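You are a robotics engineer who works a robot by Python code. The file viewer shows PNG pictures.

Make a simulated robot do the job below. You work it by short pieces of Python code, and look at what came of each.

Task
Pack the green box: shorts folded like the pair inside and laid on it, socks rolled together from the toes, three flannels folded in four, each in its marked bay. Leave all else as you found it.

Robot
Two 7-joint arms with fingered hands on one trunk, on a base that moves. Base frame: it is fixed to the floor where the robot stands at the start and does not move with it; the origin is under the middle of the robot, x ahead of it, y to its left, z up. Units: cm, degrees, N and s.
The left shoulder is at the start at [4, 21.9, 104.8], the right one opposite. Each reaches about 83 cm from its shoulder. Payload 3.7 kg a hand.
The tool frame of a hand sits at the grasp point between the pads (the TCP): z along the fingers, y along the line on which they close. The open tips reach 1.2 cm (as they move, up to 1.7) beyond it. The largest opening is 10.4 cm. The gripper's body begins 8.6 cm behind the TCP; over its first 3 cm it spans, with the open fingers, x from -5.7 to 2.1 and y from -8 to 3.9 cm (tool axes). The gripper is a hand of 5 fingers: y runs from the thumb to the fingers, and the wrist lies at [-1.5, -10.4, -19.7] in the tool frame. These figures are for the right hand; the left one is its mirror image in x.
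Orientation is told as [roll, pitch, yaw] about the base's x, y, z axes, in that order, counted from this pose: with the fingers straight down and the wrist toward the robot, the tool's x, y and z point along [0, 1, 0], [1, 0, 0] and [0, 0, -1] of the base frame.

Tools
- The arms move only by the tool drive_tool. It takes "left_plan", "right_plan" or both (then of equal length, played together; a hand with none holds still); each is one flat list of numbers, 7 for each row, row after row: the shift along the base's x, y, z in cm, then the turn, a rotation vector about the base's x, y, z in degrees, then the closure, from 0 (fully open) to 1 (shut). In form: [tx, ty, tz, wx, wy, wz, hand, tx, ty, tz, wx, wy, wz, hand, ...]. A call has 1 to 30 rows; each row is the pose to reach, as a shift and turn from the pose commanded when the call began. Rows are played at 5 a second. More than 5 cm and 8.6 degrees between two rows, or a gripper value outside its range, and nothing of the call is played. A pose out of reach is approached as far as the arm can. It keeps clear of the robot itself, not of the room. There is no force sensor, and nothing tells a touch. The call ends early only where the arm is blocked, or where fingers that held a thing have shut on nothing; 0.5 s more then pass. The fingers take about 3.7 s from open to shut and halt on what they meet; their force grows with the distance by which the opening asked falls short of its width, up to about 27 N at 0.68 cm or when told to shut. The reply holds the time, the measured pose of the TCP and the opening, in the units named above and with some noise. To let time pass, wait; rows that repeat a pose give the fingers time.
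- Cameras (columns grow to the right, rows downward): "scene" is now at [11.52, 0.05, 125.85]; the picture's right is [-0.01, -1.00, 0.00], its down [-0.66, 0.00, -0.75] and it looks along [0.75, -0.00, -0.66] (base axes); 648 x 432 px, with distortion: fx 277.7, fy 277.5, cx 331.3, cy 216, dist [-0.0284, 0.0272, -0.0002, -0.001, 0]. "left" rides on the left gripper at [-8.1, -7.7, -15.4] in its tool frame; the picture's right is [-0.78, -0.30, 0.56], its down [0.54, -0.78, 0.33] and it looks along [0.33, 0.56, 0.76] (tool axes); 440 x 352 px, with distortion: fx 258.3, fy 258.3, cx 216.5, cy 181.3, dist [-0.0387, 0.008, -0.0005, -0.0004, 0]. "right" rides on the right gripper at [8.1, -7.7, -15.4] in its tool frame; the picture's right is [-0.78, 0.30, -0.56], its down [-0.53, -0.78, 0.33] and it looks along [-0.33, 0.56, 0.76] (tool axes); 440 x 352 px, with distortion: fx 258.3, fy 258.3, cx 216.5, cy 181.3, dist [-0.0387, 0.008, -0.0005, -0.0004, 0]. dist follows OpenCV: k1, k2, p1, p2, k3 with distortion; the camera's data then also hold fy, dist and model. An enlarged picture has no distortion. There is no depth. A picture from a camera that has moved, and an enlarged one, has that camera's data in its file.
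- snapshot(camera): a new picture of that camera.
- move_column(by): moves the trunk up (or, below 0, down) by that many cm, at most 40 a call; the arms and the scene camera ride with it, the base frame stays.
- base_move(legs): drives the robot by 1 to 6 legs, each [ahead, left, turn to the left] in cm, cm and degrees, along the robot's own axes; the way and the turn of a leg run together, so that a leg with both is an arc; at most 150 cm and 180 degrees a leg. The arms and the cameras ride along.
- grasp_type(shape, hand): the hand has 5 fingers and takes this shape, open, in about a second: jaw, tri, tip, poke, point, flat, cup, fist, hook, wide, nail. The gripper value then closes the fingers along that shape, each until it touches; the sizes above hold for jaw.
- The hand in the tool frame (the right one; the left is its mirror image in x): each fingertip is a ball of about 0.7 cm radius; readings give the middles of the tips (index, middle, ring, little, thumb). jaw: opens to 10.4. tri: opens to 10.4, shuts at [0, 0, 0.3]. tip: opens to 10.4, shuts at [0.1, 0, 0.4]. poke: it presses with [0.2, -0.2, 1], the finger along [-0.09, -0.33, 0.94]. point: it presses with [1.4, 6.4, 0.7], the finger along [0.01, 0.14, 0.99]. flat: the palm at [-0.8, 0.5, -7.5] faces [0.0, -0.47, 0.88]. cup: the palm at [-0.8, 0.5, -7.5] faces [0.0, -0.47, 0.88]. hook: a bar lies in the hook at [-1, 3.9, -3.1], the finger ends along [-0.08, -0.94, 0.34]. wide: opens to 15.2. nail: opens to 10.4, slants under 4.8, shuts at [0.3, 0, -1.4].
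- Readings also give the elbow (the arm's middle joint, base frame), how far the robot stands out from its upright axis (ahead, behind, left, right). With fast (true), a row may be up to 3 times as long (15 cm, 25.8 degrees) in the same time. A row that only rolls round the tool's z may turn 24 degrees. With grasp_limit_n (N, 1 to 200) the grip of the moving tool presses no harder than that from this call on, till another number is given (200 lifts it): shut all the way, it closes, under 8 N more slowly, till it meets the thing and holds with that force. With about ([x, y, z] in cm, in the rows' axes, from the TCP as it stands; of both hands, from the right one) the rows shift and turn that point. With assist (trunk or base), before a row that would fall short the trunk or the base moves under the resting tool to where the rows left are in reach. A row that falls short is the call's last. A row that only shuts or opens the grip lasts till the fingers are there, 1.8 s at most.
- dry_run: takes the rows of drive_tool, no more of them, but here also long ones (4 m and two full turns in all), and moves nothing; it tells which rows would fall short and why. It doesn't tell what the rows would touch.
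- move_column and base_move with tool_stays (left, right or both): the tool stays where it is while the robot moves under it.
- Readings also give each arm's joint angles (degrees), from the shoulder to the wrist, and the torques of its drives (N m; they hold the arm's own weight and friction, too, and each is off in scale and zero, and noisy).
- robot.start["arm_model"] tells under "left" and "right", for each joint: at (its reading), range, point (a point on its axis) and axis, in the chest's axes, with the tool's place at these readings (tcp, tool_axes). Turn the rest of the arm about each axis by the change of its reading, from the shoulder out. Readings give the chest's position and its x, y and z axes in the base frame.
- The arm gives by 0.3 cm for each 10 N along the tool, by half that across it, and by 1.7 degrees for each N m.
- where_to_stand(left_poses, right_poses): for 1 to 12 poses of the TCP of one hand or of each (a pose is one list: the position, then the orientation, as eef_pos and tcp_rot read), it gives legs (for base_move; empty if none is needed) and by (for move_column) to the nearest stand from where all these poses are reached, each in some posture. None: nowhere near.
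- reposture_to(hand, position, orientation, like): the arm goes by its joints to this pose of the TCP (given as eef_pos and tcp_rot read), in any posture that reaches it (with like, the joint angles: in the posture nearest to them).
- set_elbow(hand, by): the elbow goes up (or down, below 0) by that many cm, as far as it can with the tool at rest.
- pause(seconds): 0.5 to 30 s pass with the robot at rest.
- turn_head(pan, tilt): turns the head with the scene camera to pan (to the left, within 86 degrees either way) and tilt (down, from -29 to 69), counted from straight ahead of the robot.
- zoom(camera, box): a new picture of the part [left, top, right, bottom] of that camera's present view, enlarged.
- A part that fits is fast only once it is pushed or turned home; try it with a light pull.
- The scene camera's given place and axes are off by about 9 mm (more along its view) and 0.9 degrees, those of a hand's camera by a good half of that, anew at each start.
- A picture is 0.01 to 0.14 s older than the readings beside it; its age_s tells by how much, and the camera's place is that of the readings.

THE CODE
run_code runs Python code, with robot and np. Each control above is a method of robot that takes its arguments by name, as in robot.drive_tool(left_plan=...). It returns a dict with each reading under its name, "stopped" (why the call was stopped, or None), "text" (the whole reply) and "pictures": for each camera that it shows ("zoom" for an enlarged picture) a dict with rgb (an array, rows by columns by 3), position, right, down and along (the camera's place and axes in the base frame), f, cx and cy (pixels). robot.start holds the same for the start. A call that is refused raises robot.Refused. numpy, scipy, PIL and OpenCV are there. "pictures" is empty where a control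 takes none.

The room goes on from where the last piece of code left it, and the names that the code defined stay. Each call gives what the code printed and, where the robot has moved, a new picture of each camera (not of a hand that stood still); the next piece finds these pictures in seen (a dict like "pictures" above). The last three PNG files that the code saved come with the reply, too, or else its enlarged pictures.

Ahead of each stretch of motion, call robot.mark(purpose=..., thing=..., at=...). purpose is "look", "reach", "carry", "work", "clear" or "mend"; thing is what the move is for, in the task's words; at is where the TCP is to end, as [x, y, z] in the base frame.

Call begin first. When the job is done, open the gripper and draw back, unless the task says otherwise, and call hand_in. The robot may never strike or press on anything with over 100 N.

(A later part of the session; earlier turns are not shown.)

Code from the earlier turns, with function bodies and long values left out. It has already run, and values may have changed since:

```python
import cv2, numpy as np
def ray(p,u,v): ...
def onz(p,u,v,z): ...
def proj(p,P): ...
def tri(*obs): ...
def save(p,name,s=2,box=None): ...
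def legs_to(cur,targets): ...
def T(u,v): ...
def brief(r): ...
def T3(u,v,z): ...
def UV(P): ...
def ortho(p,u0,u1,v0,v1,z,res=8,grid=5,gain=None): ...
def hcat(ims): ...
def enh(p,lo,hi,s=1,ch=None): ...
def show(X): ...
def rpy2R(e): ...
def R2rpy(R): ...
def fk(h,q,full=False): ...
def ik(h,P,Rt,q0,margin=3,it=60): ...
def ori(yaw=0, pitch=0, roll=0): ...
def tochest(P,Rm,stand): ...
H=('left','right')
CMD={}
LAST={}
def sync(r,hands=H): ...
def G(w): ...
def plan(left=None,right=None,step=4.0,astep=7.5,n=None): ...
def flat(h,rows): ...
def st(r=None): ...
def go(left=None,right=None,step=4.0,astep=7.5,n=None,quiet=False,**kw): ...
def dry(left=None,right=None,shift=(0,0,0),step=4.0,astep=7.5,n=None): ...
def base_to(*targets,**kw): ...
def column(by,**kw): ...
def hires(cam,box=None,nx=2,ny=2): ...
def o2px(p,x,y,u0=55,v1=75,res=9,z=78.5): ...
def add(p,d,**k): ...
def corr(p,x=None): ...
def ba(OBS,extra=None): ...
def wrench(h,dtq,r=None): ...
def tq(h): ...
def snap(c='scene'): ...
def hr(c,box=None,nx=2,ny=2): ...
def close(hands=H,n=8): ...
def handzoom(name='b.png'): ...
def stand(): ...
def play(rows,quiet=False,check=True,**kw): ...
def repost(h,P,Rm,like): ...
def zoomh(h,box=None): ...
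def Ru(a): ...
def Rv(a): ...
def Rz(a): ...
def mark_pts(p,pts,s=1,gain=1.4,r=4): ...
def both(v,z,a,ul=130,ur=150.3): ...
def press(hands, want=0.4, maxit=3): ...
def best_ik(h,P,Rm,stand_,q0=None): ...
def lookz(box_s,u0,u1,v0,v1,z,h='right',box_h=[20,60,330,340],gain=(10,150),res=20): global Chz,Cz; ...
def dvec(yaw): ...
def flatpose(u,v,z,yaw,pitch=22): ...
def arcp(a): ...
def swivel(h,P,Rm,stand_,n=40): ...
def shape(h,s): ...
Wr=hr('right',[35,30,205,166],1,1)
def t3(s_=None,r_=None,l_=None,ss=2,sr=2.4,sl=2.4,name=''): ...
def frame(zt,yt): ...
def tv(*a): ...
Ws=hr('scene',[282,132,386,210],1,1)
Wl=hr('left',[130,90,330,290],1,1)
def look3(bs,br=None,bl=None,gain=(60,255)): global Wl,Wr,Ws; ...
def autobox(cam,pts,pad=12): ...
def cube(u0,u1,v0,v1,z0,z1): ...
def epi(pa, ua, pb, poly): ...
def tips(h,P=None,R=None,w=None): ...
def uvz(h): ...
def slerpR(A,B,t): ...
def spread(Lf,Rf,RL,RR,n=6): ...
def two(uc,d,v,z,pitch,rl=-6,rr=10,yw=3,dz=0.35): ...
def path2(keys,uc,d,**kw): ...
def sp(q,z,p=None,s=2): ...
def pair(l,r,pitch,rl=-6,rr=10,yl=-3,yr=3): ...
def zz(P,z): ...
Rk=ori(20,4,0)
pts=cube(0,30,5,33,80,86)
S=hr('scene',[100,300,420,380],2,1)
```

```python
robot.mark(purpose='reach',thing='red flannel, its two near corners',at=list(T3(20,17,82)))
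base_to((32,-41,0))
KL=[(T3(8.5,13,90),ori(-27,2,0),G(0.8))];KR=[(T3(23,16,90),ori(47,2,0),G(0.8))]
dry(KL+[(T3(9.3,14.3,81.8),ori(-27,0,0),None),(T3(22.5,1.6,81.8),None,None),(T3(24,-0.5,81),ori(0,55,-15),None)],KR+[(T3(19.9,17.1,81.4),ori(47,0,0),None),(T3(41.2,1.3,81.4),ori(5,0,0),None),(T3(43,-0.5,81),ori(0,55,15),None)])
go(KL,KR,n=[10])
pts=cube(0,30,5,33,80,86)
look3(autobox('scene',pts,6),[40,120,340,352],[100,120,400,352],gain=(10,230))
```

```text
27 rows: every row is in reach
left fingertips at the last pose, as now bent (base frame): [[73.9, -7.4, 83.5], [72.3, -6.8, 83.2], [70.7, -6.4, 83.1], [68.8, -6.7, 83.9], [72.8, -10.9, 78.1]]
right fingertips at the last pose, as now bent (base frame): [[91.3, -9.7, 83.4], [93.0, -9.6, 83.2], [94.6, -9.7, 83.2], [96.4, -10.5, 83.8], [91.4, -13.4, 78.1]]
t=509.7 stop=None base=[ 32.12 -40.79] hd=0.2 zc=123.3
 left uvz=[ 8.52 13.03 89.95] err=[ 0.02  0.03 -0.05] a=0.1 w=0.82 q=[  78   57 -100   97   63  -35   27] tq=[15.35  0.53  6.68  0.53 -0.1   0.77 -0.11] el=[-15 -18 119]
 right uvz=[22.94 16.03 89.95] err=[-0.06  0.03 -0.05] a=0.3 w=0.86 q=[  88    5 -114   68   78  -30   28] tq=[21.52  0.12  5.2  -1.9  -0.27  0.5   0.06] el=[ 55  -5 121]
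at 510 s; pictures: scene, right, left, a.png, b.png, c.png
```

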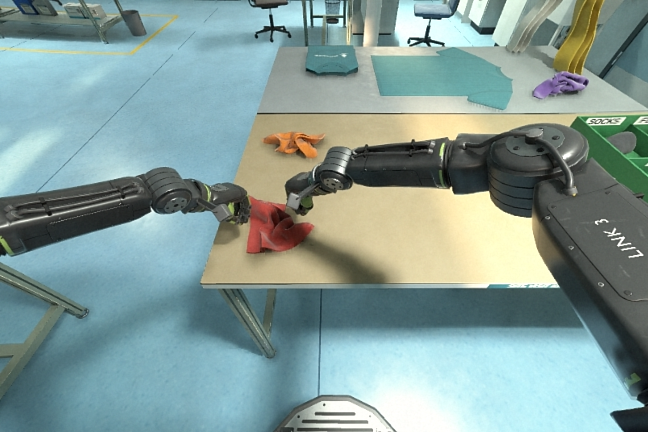

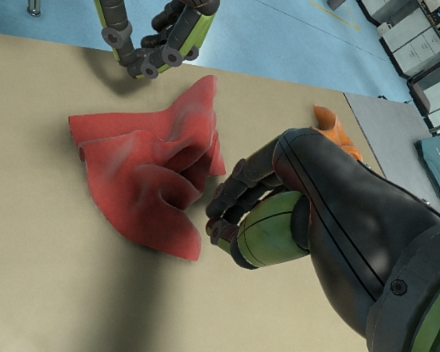

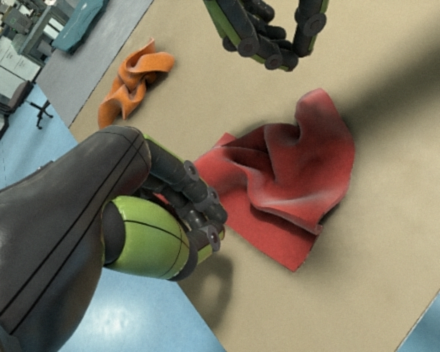

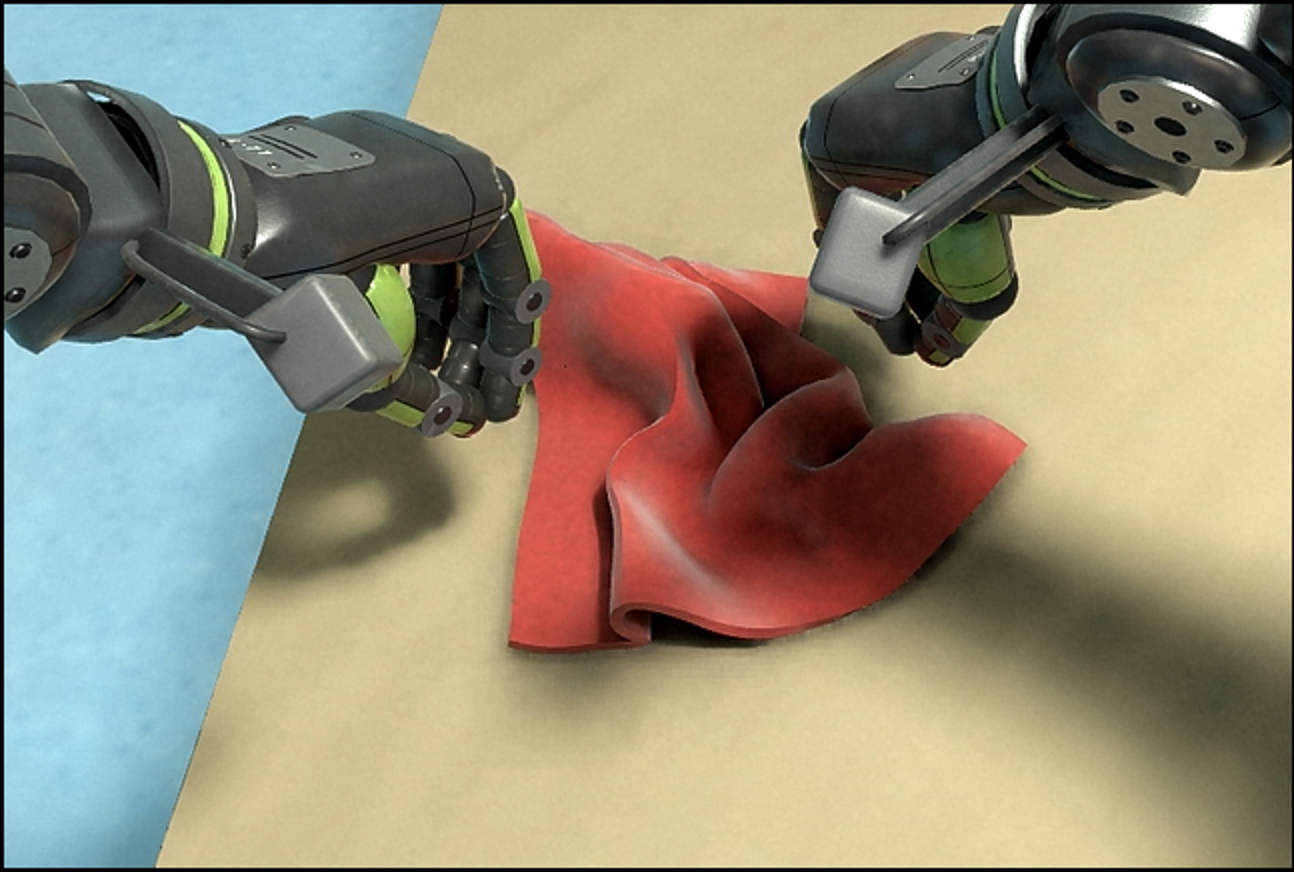

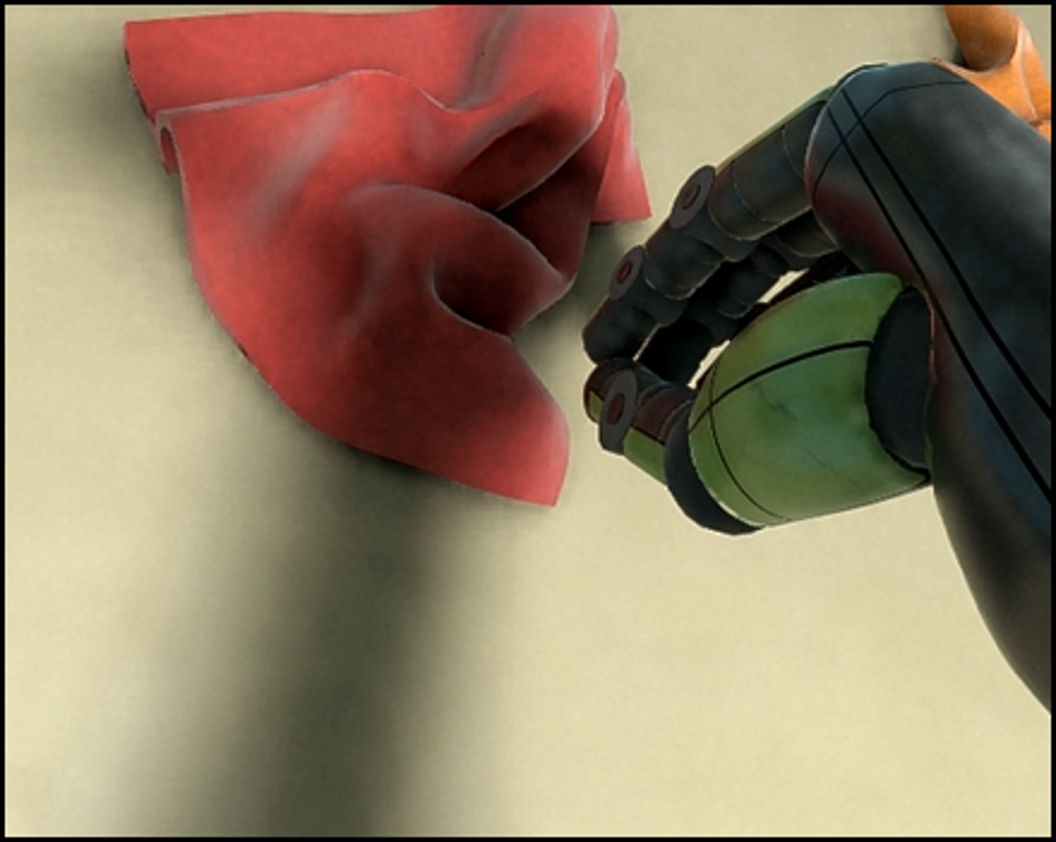

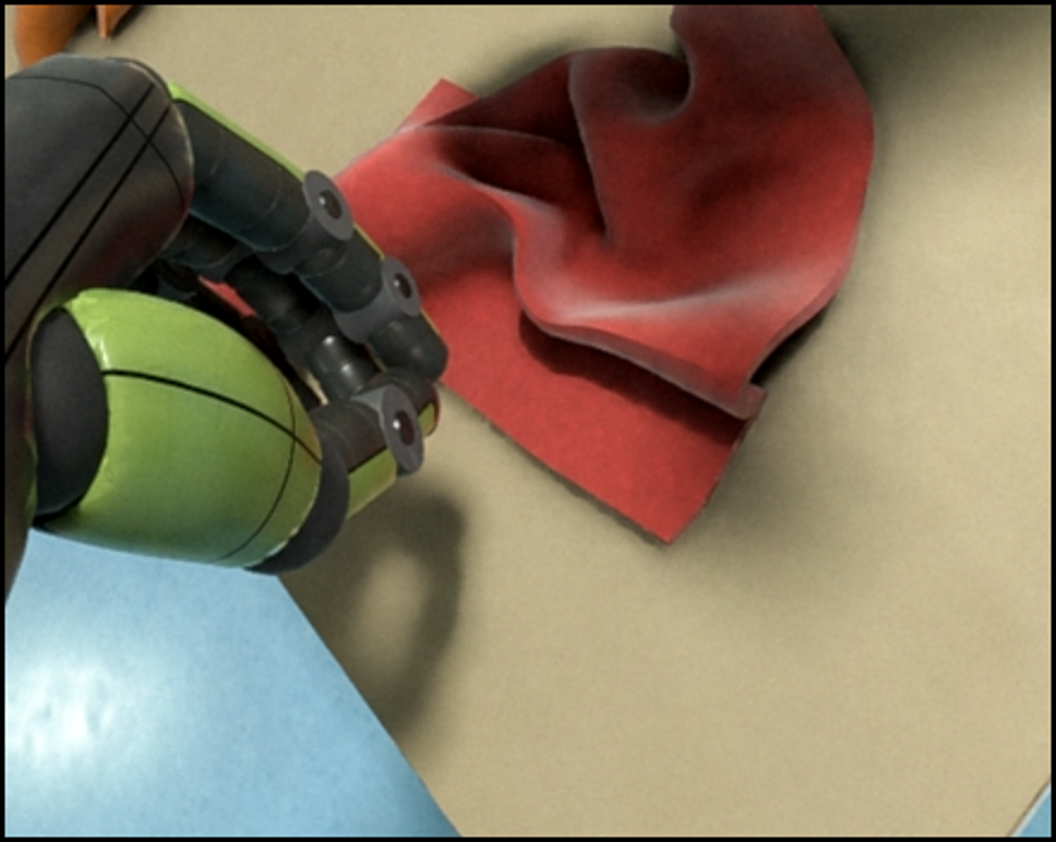

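```python
t3((1026,443),(554,505),None,name='P2');t3((510,643),(126,24),(668,540),name='P1');t3((510,643),None,(668,540),name='P1 l')
polyS=np.array([(1026,443),(985,490),(940,545),(905,582),(860,610),(800,628),(745,630),(690,615),(640,603),(615,610)])/2
for q in [(490,492),(420,468),(350,444),(280,395),(220,320),(190,240),(175,130)]: epi(Wr,np.array(q)/2.4,Ws,polyS)
t3((812,467),(440,297),(678,112),name='dimple');t3((875,428),(510,338),None,name='notch');t3((608,480),(365,72),(530,318),name='pleat')
hcat([ortho(Wl,3,30,5,28,80.9,res=24,gain=(10,200)),ortho(Wr,3,30,5,28,80.7,res=24,gain=(10,200))]).save('a.png')
```

```text
P2 [25.77 21.01 78.15] [0.16, 0.16]
P1 [ 8.59 10.01 81.11] [0.11, 0.21, 0.15]
P1 l [ 8.69  9.8  81.31] [0.06, 0.06]
[24.45 18.25 78.88] 0.0
[22.98 16.45 78.15] 0.0
[21.61 14.39 78.28] 0.0
[19.7  12.46 79.08] 0.0
[17.46 10.99 80.38] 0.0
[15.56 10.31 81.96] 0.01
[12.52 10.49 82.38] 0.0
dimple [18.75 15.87 83.53] [0.06, 0.16, 0.11]
notch [20.29 18.94 81.82] [0.23, 0.23]
pleat [11.37 15.81 83.25] [0.33, 0.15, 0.23]
at 510 s; pictures: a.png
```

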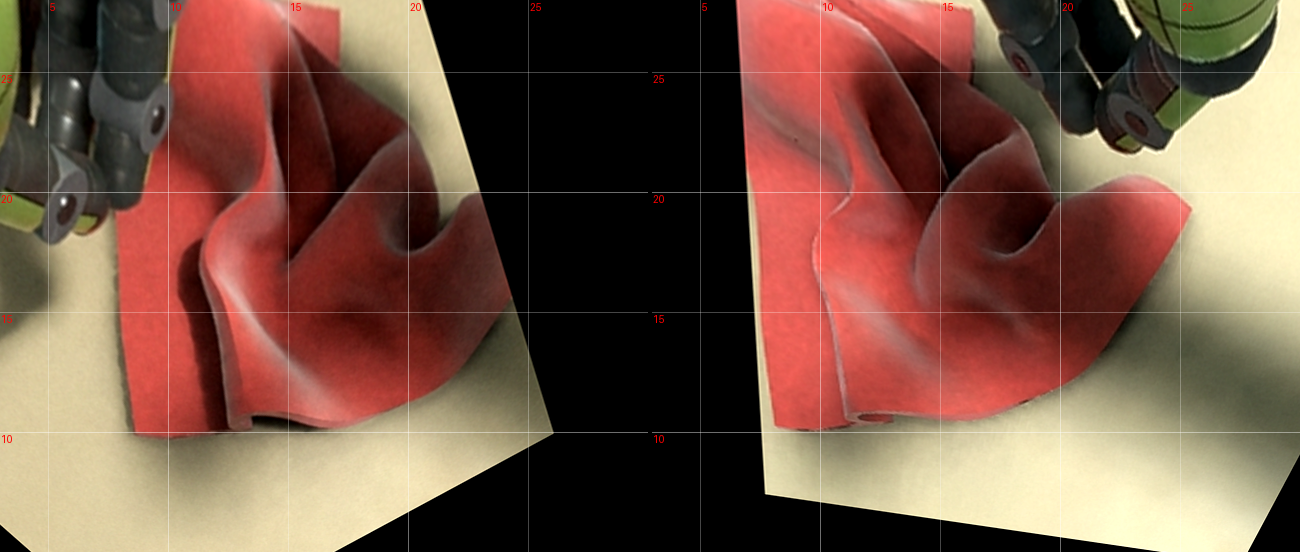

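```python
go([(T3(9.4,14.2,85),ori(-27,0,0),None),(T3(9.6,14.3,81.9),None,None)],[(T3(21,16.6,85),ori(47,0,0),None),(T3(20.6,17.0,81.7),None,None)],step=[3,1.3])
press(H,0.25)
look3(autobox('scene',pts,6),[40,120,340,352],[100,120,400,352],gain=(10,230))
```

```text
t=511.2 stop=None base=[ 32.12 -40.79] hd=0.2 zc=123.3
 left uvz=[ 9.67 14.28 82.  ] err=[ 0.07 -0.02  0.1 ] a=0.2 w=0.78 q=[  70   48 -100   84   60  -28   27] tq=[14.52  0.81  5.68  0.76 -0.02  0.52 -0.08] el=[-12 -16 115]
 right uvz=[20.52 17.06 82.09] err=[-0.08  0.06  0.39] a=0.3 w=0.74 q=[  72   -4 -106   45   80  -31   10] tq=[15.12 -1.27  2.07 -1.09 -0.08  0.01 -0.11] el=[ 50  -7 113]
press {'left': (81.91, np.float64(0.28)), 'right': (81.96, np.float64(0.26))}
at 513 s; pictures: scene, right, left, a.png, b.png, c.png
```

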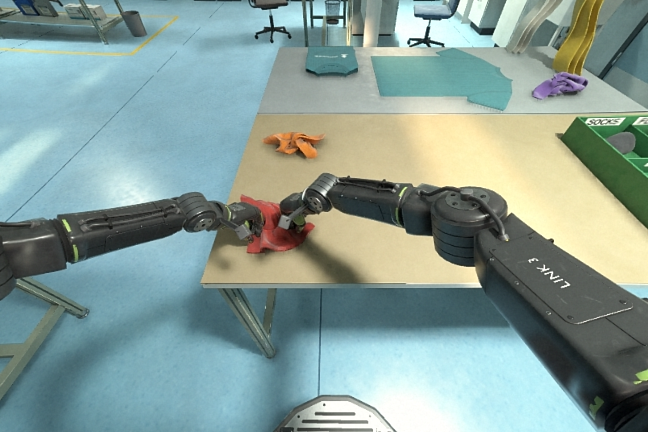

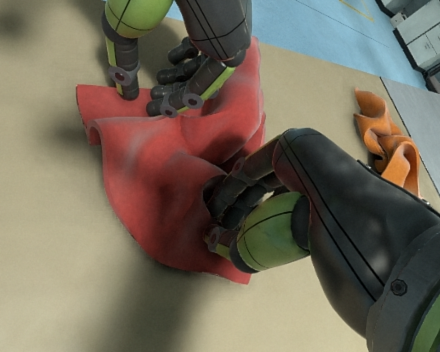

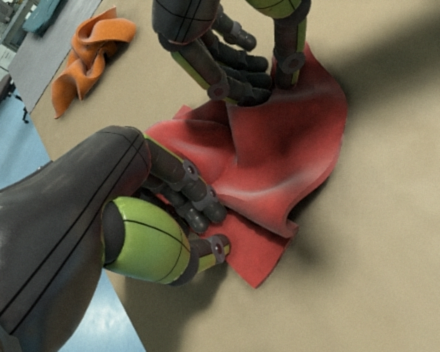

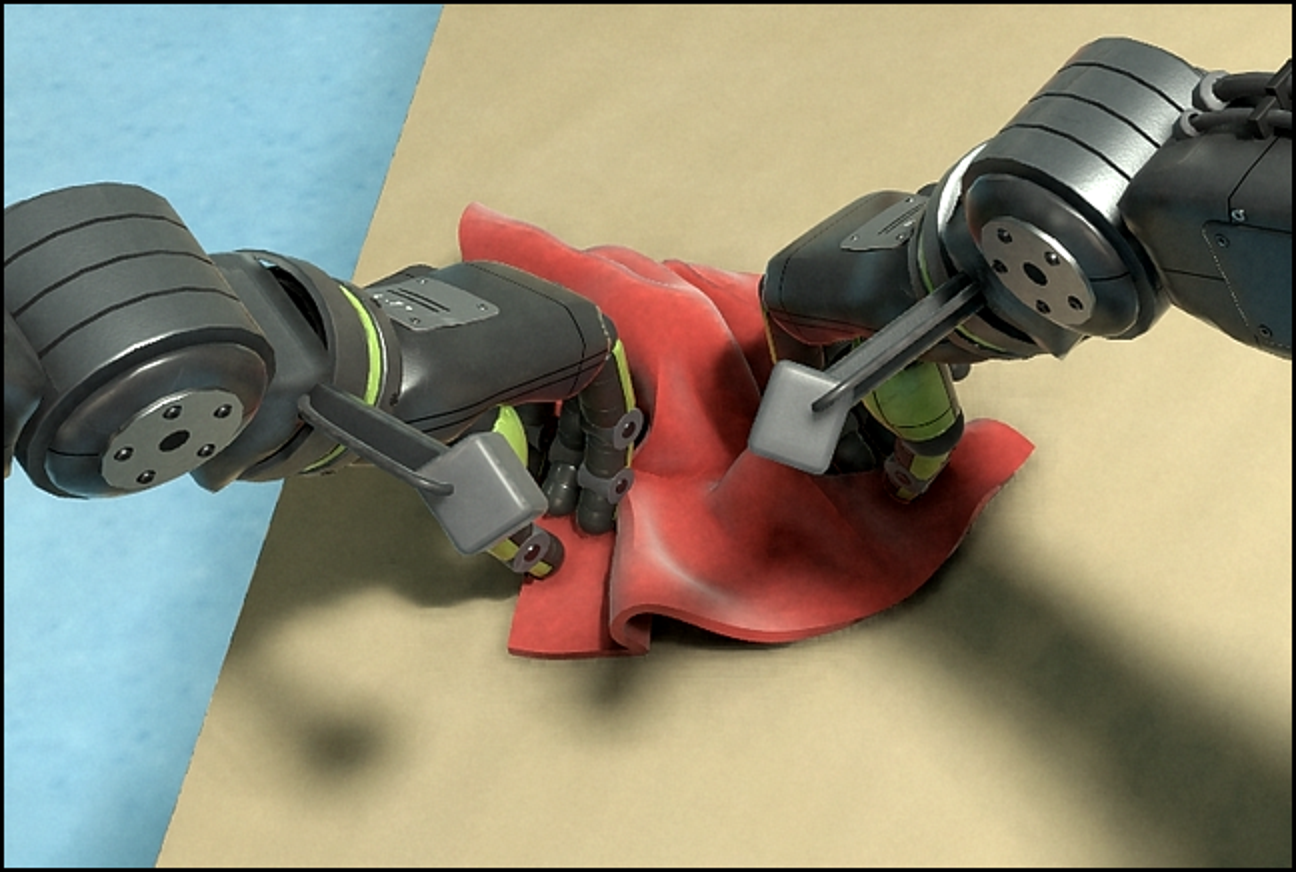

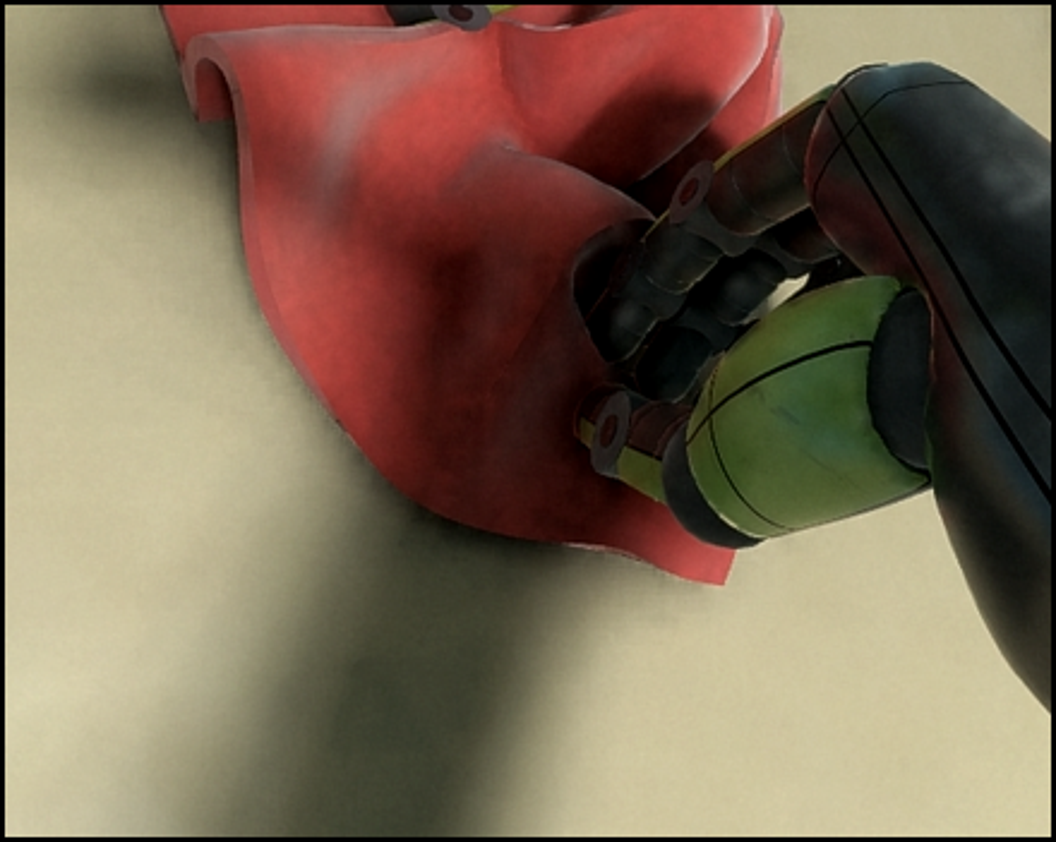

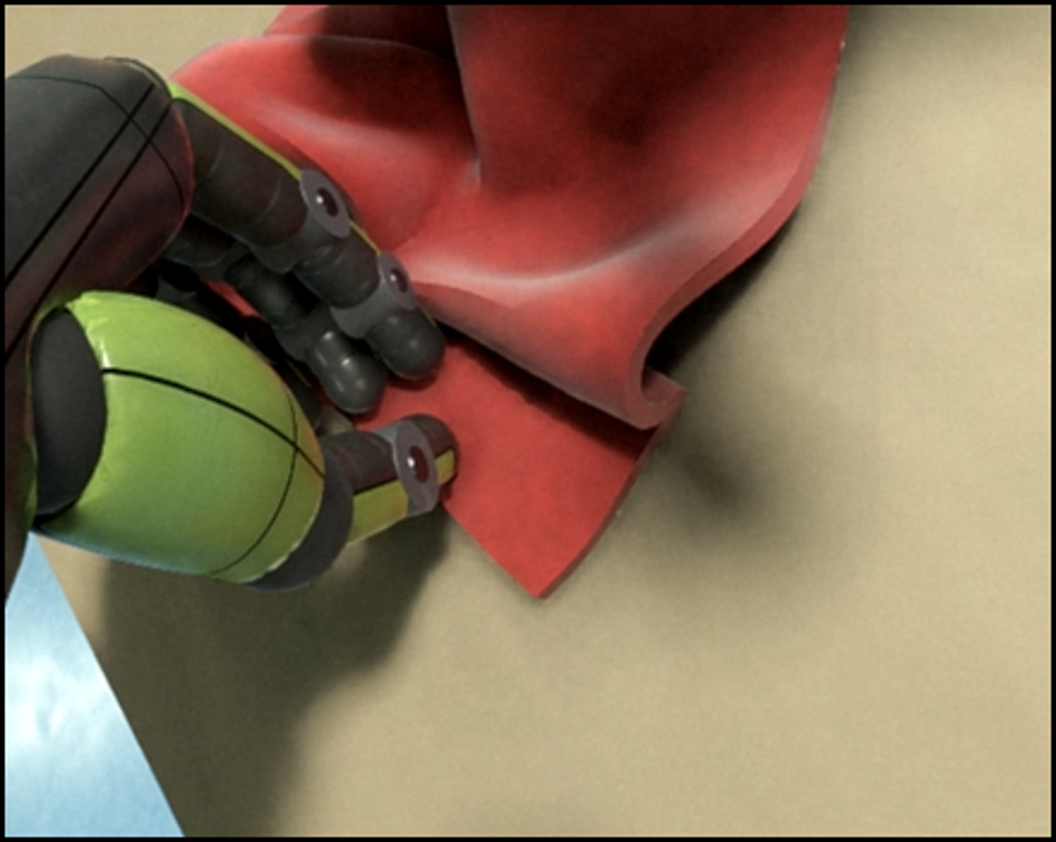

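```python
zl,zr=CMD['left'][0][2],CMD['right'][0][2]
robot.mark(purpose='work',thing='red flannel, slide its corners to the table edge',at=list(T3(41,1.6,zr)))
go([(T3(12.5,11,zl),None,None),(T3(19.5,4.5,zl),None,None)],[(T3(28.5,12.5,zr),ori(22,0,0),None),(T3(37.7,4.5,zr),ori(2,0,0),None)],step=2.2,astep=6)
pts=cube(8,48,-5,30,80,86)
look3(autobox('scene',pts,6),[40,120,340,352],[100,120,400,352],gain=(10,230))
```

```text
t=515.4 stop=None base=[ 32.12 -40.79] hd=0.2 zc=123.3
 left uvz=[19.57  4.54 81.85] err=[0.07 0.04 0.22] a=0.2 w=0.94 q=[ 59  46 -94 108  29 -47  57] tq=[11.31  0.81  4.38  2.25 -0.06  0.39 -0.07] el=[-11 -17 111]
 right uvz=[37.58  4.69 82.01] err=[-0.12  0.19  0.31] a=0.6 w=0.55 q=[  67   28 -105  105   23  -71   95] tq=[13.05  0.74  3.27  0.65 -0.04 -0.27 -0.15] el=[ 67 -10 112]
at 516 s; pictures: scene, right, left, a.png, b.png, c.png
```

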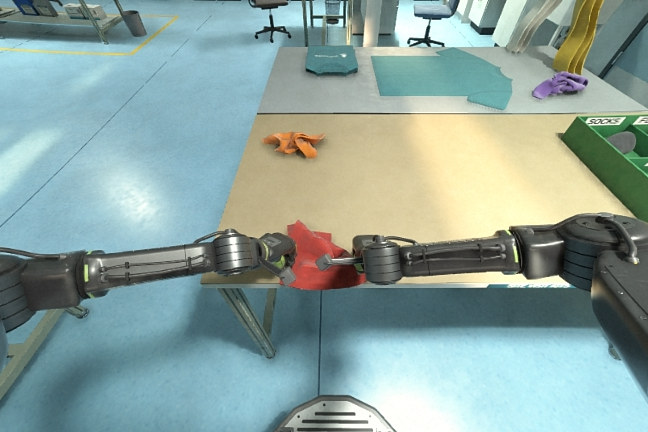

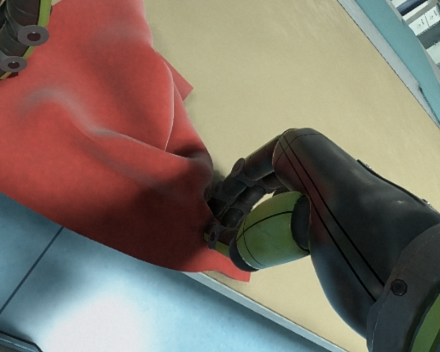

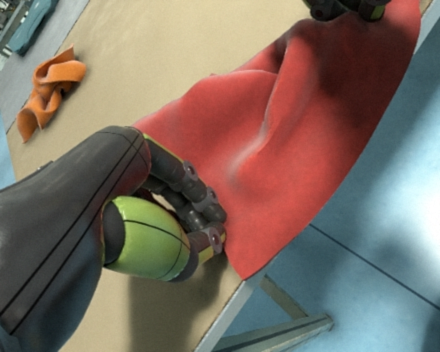

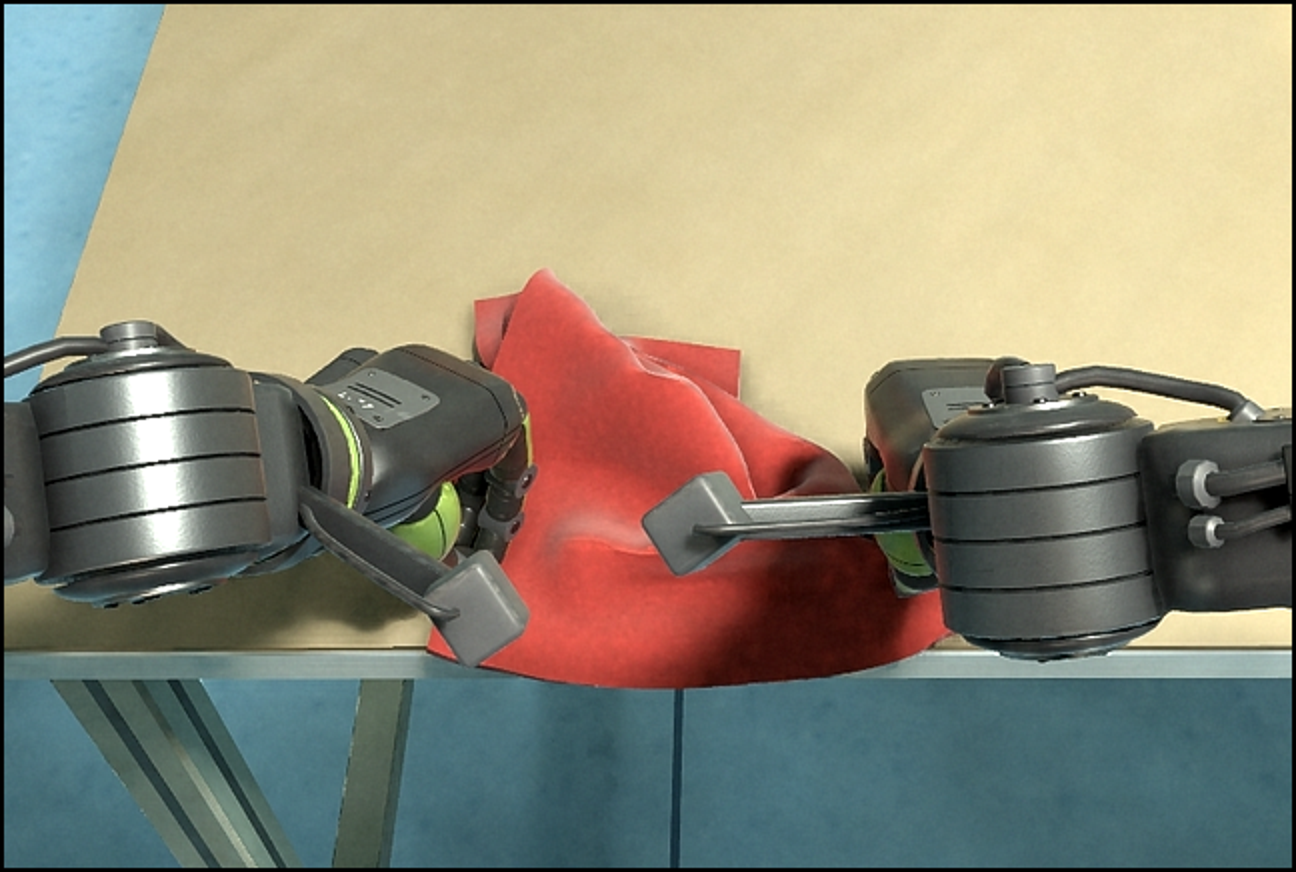

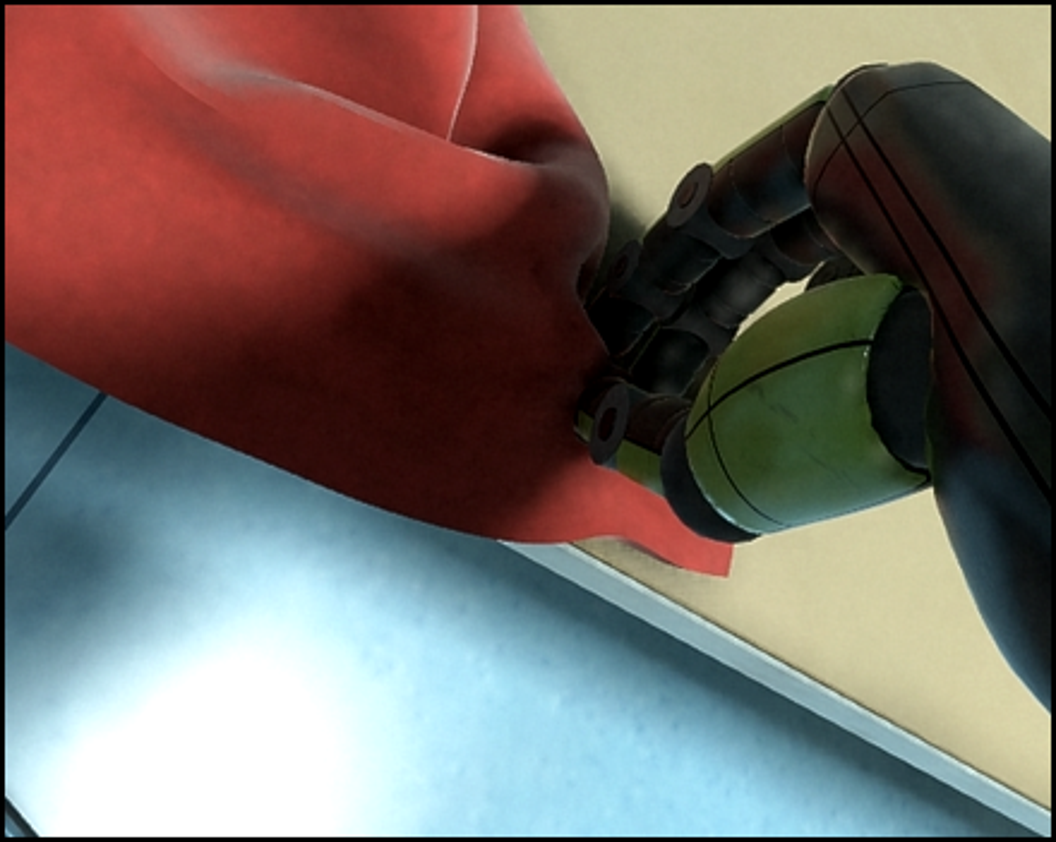

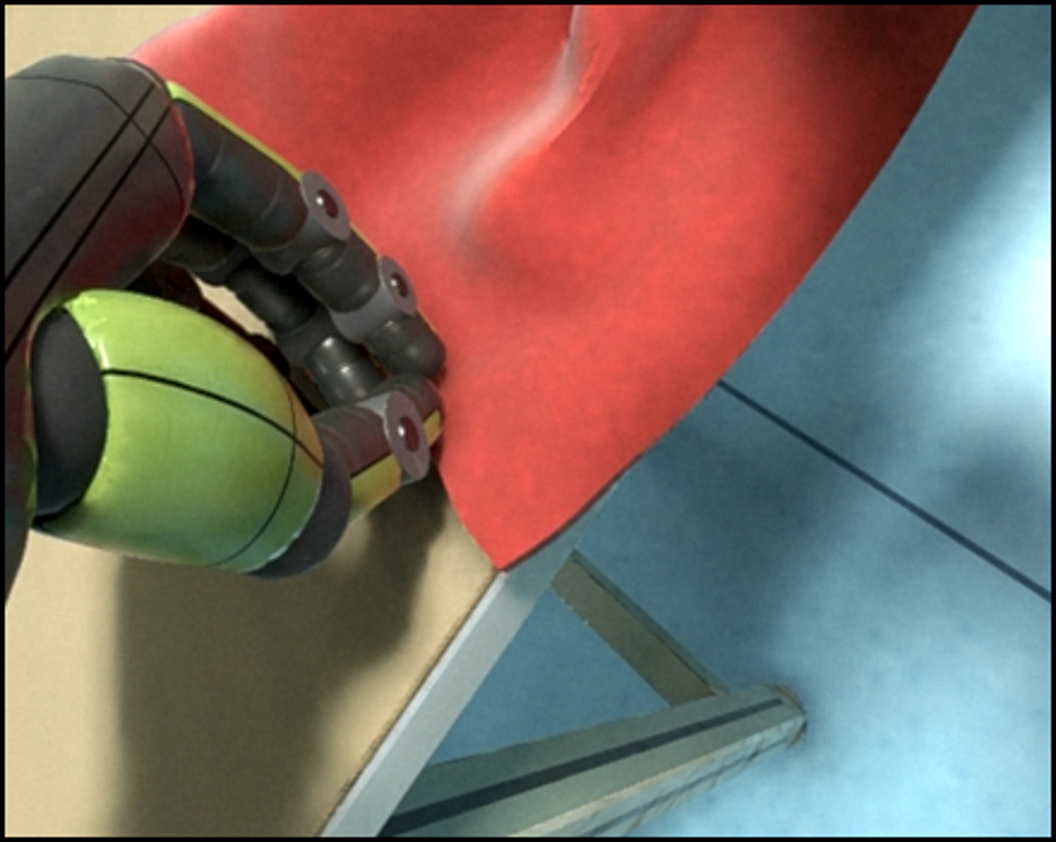

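```python
hcat([ortho(Wl,12,34,-5,14,80.9,res=26,gain=(10,200)),ortho(Wr,26,48,-5,14,80.6,res=26,gain=(0,130))]).save('a.png')
print('P1',sp((500,568),80.9,Wl,2.4),'edge',sp((460,632),80.6,Wl,2.4),'P2',sp((728,576),80.6,Wr,2.4),'edge',sp((800,680),80.2,Wr,2.4))
```

```text
P1 [18.35  1.12] edge [16.72  1.17] P2 [43.01  2.97] edge [46.24  1.8 ]
at 516 s; pictures: a.png
```

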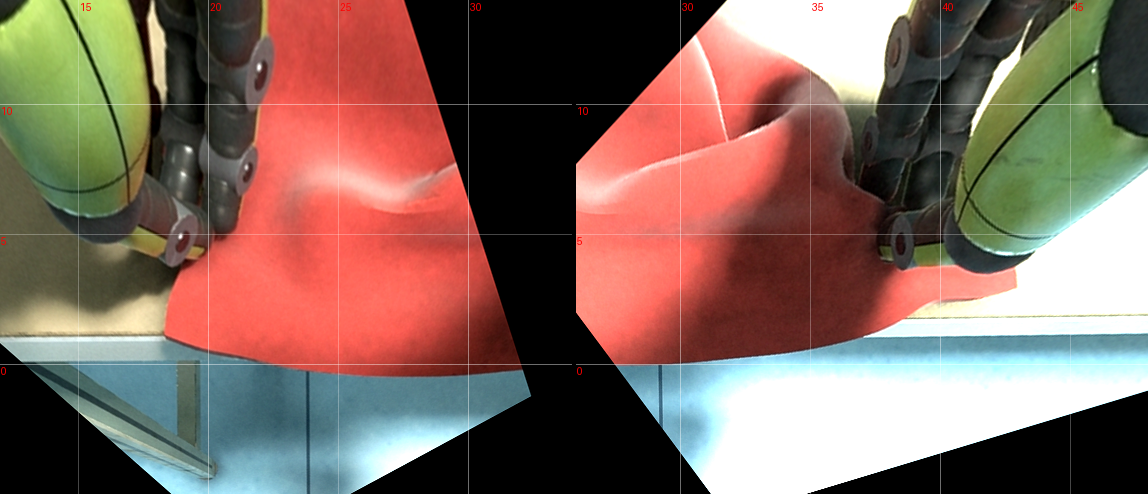

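```python
go([(T3(19.7,1.3,zl),None,None)],[(T3(37.9,1.2,zr),ori(-10,0,0),None)],n=[4])
robot.mark(purpose='reach',thing='red flannel, overhanging corners',at=list(T3(40,-0.3,81)))
KL=[(T3(19.5,1.0,84.5),None,None),(T3(19.5,-5.5,85.5),ori(-8,30,-8),G(3)),(T3(20,-7,83),ori(0,55,-14),G(4))]
KR=[(T3(38.4,1.0,84.5),ori(-5,0,0),None),(T3(40.5,-5.5,85.5),ori(0,30,8),G(3)),(T3(41,-6.5,83),ori(0,55,14),G(4))]
go(KL,KR,step=[2,3,2])
pts=cube(12,48,-8,20,78,84)
look3(autobox('scene',pts,6),[40,120,340,352],[100,120,400,352],gain=(10,230))
```

```text
t=517.2 stop=None base=[ 32.12 -40.79] hd=0.2 zc=123.4
 left uvz=[19.76  1.38 81.81] err=[0.06 0.08 0.18] a=0.3 w=0.74 q=[ 57  48 -94 114  23 -50  61] tq=[10.96  1.74  4.01  2.65  0.03  0.11 -0.1 ] el=[-12 -18 111]
 right uvz=[37.92  1.21 81.81] err=[0.02 0.01 0.11] a=0.3 w=0.47 q=[  62   26 -103  109   21  -86  106] tq=[14.    0.71  4.    1.69 -0.68 -0.21  0.02] el=[ 66 -11 109]
t=520.9 stop=None base=[ 32.12 -40.79] hd=0.2 zc=123.4
 left uvz=[20.09 -6.99 82.98] err=[ 0.09  0.01 -0.02] a=0.3 w=4.10 q=[ 14  46 -92 108 -86 -77 127] tq=[ 5.77  4.05  2.53  5.23 -1.04 -0.61 -0.06] el=[-11 -31 101]
 right uvz=[41.01 -6.42 82.93] err=[ 0.01  0.08 -0.07] a=0.2 w=3.94 q=[  35   36 -118  106  -73  -94  127] tq=[ 7.25  2.43  1.79  3.28 -1.27 -0.51  0.01] el=[ 71 -22 101]
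at 521 s; pictures: scene, right, left, a.png, b.png, c.png
```

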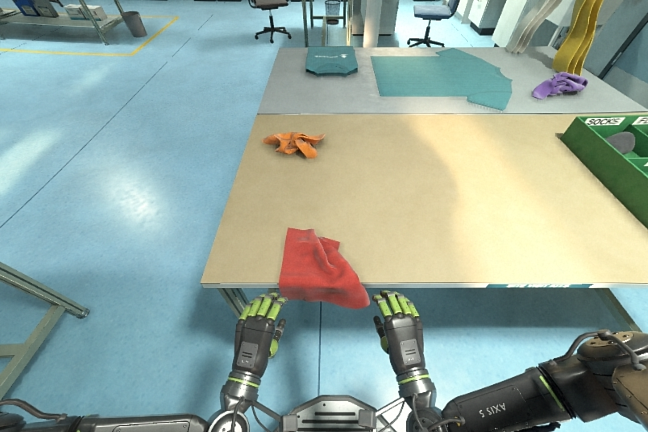

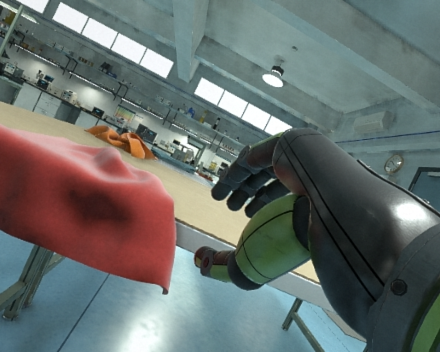

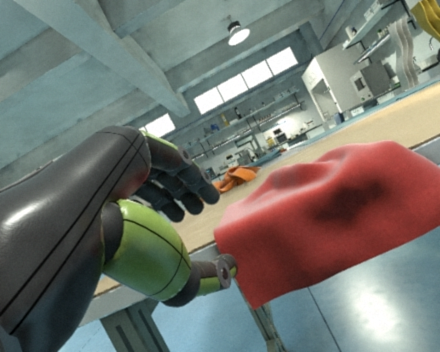

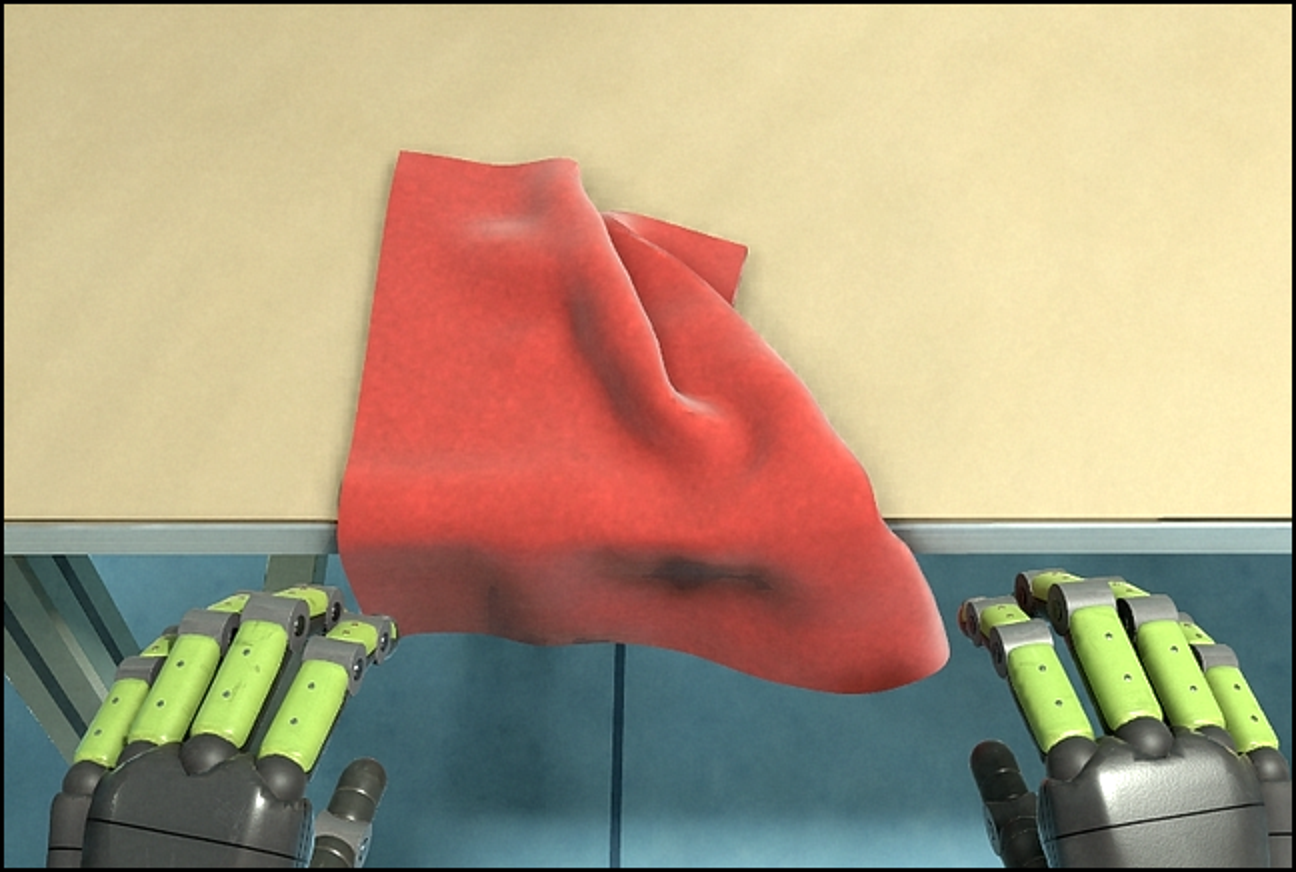

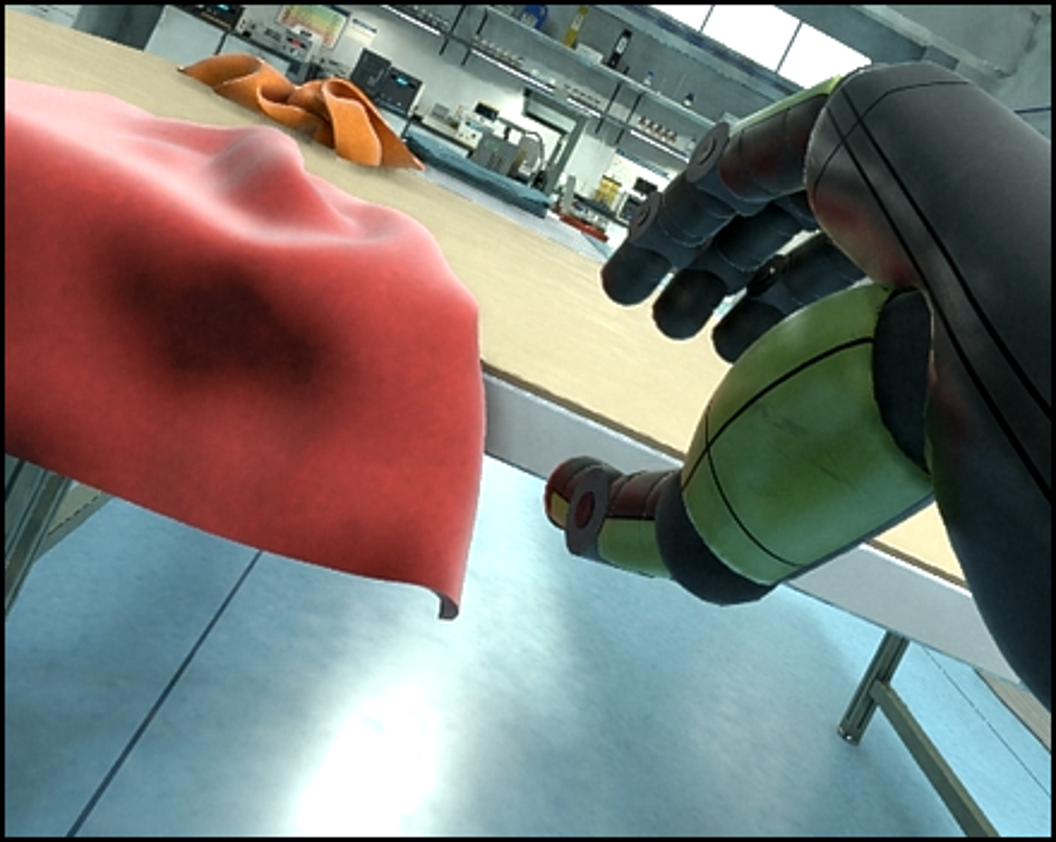

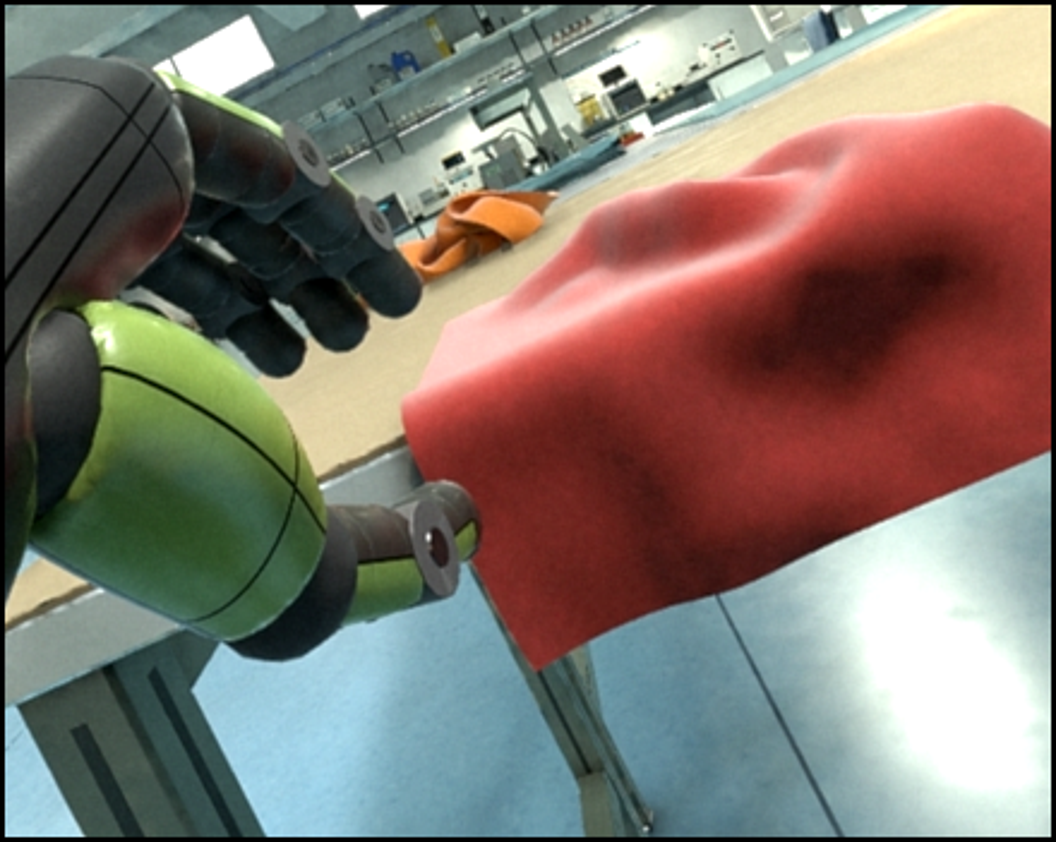

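```python
print('P4',sp((401,151),80.8),'P3',sp((747,247),81))
polyS=np.array([(395,634),(440,632),(500,636),(540,645),(600,642),(660,648),(720,665),(780,684),(850,693),(900,685),(940,667),(948,645)])/2
print('L');
for q in [(539,670),(600,634),(715,597),(850,535),(1040,458)]: epi(Wl,np.array(q)/2.4,Ws,polyS)
print('R')
for q in [(20,460),(150,510),(300,563),(400,582),(437,592),(445,617),(460,600)]: epi(Wr,np.array(q)/2.4,Ws,polyS)
print('left side')
polyS=np.array([(395,634),(362,612),(347,575),(338,530),(341,490),(352,440)])/2
for q in [(539,670),(500,610),(430,490),(403,420),(415,390)]: epi(Wl,np.array(q)/2.4,Ws,polyS)
print('right side')
polyS=np.array([(948,650),(938,610),(920,565),(900,535),(878,510),(865,470)])/2
for q in [(465,570),(478,480),(485,400),(477,310)]: epi(Wr,np.array(q)/2.4,Ws,polyS)
for h,pp in (('left',Wl),('right',Wr)): print(h,UV(np.array(pp['position'])),pp['position'][2])
```

```text
P4 [18.65 18.4 ] P3 [33.44 13.3 ]
L
[18.9   0.25 72.59] 0.46
[20.62  0.24 72.91] 0.0
[24.19  0.05 72.75] 0.0
[28.34 -0.28 73.13] 0.01
[33.21 -1.73 73.92] 0.0
R
[28.46 -0.35 73.26] 0.0
[32.31 -1.43 73.9 ] 0.01
[36.5  -2.8  74.81] 0.01
[39.04 -2.81 75.35] 0.0
[40.1  -2.3  75.24] 0.0
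[40.69 -1.74 74.4 ] 0.0
[40.87 -1.59 74.93] 0.0
left side
[18.21  1.23 72.05] 0.0
[18.03  0.89 74.46] 0.0
[17.64  1.77 78.54] 0.13
[18.25  0.28 81.27] 0.14
[19.45 -2.44 82.45] 0.0
right side
[40.87 -0.04 75.07] 0.0
[40.09  0.58 77.47] 0.0
[39.23  0.77 79.72] 0.0
[37.84  1.77 81.93] 0.0
left [ 24.35 -25.  ] 86.5295989201995
right [ 37.06 -24.98] 86.22599200294655
at 521 s; pictures: none, as the robot has not moved
```

```python
print(LAST['left_fingertips'],LAST['right_fingertips'])
def tipz(w): return np.interp(w,[0,4,7,10.4],[0.4,0.62,0.62,0.35])
def by_f(F,R,w):   # TCP so that the index/middle tips' middle is at F (uvz)
    return (T3(*F)-R@np.array([0,0.7+w/2,tipz(w)]),R,G(w))
def by_t(F,R,w):
    return (T3(*F)-R@np.array([0,-0.8-w/2,tipz(w)-0.12]),R,G(w))
RL=ori(-15,35,0);RR=ori(15,35,0)
KL=[by_f((20.5,-1.5,86.5),RL,8),by_f((21.2,2.8,84.5),RL,10),by_f((21.2,2.8,81.4),RL,10),by_f((21.2,7.1,81.4),RL,10)]
KR=[by_f((38,-1.5,86.5),RR,8),by_f((35.6,3,84.5),RR,10),by_f((35.6,3,81.4),RR,10),by_f((36,7.1,81.4),RR,10)]
dry(KL,KR)
```

```text
[[-0.59, 2.6, 0.43], [1.08, 2.75, 0.38], [2.84, 2.83, 0.02], [4.27, 2.98, -1.22], [0.08, -2.81, 0.12]] [[0.54, 2.69, 0.36], [-1.11, 2.68, 0.41], [-2.84, 2.71, -0.08], [-4.26, 2.97, -1.25], [-0.04, -2.71, 0.28]]
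9 rows: every row is in reach
left fingertips at the last pose, as now bent (base frame): [[70.8, -4.0, 79.6], [69.3, -3.2, 79.6], [67.6, -2.7, 80.0], [66.0, -2.6, 81.1], [68.4, -7.8, 76.7]]
right fingertips at the last pose, as now bent (base frame): [[85.5, -5.9, 79.6], [87.2, -5.6, 79.6], [88.9, -5.7, 79.9], [90.4, -5.9, 81.1], [86.7, -10.2, 76.6]]
at 521 s; pictures: scene
```

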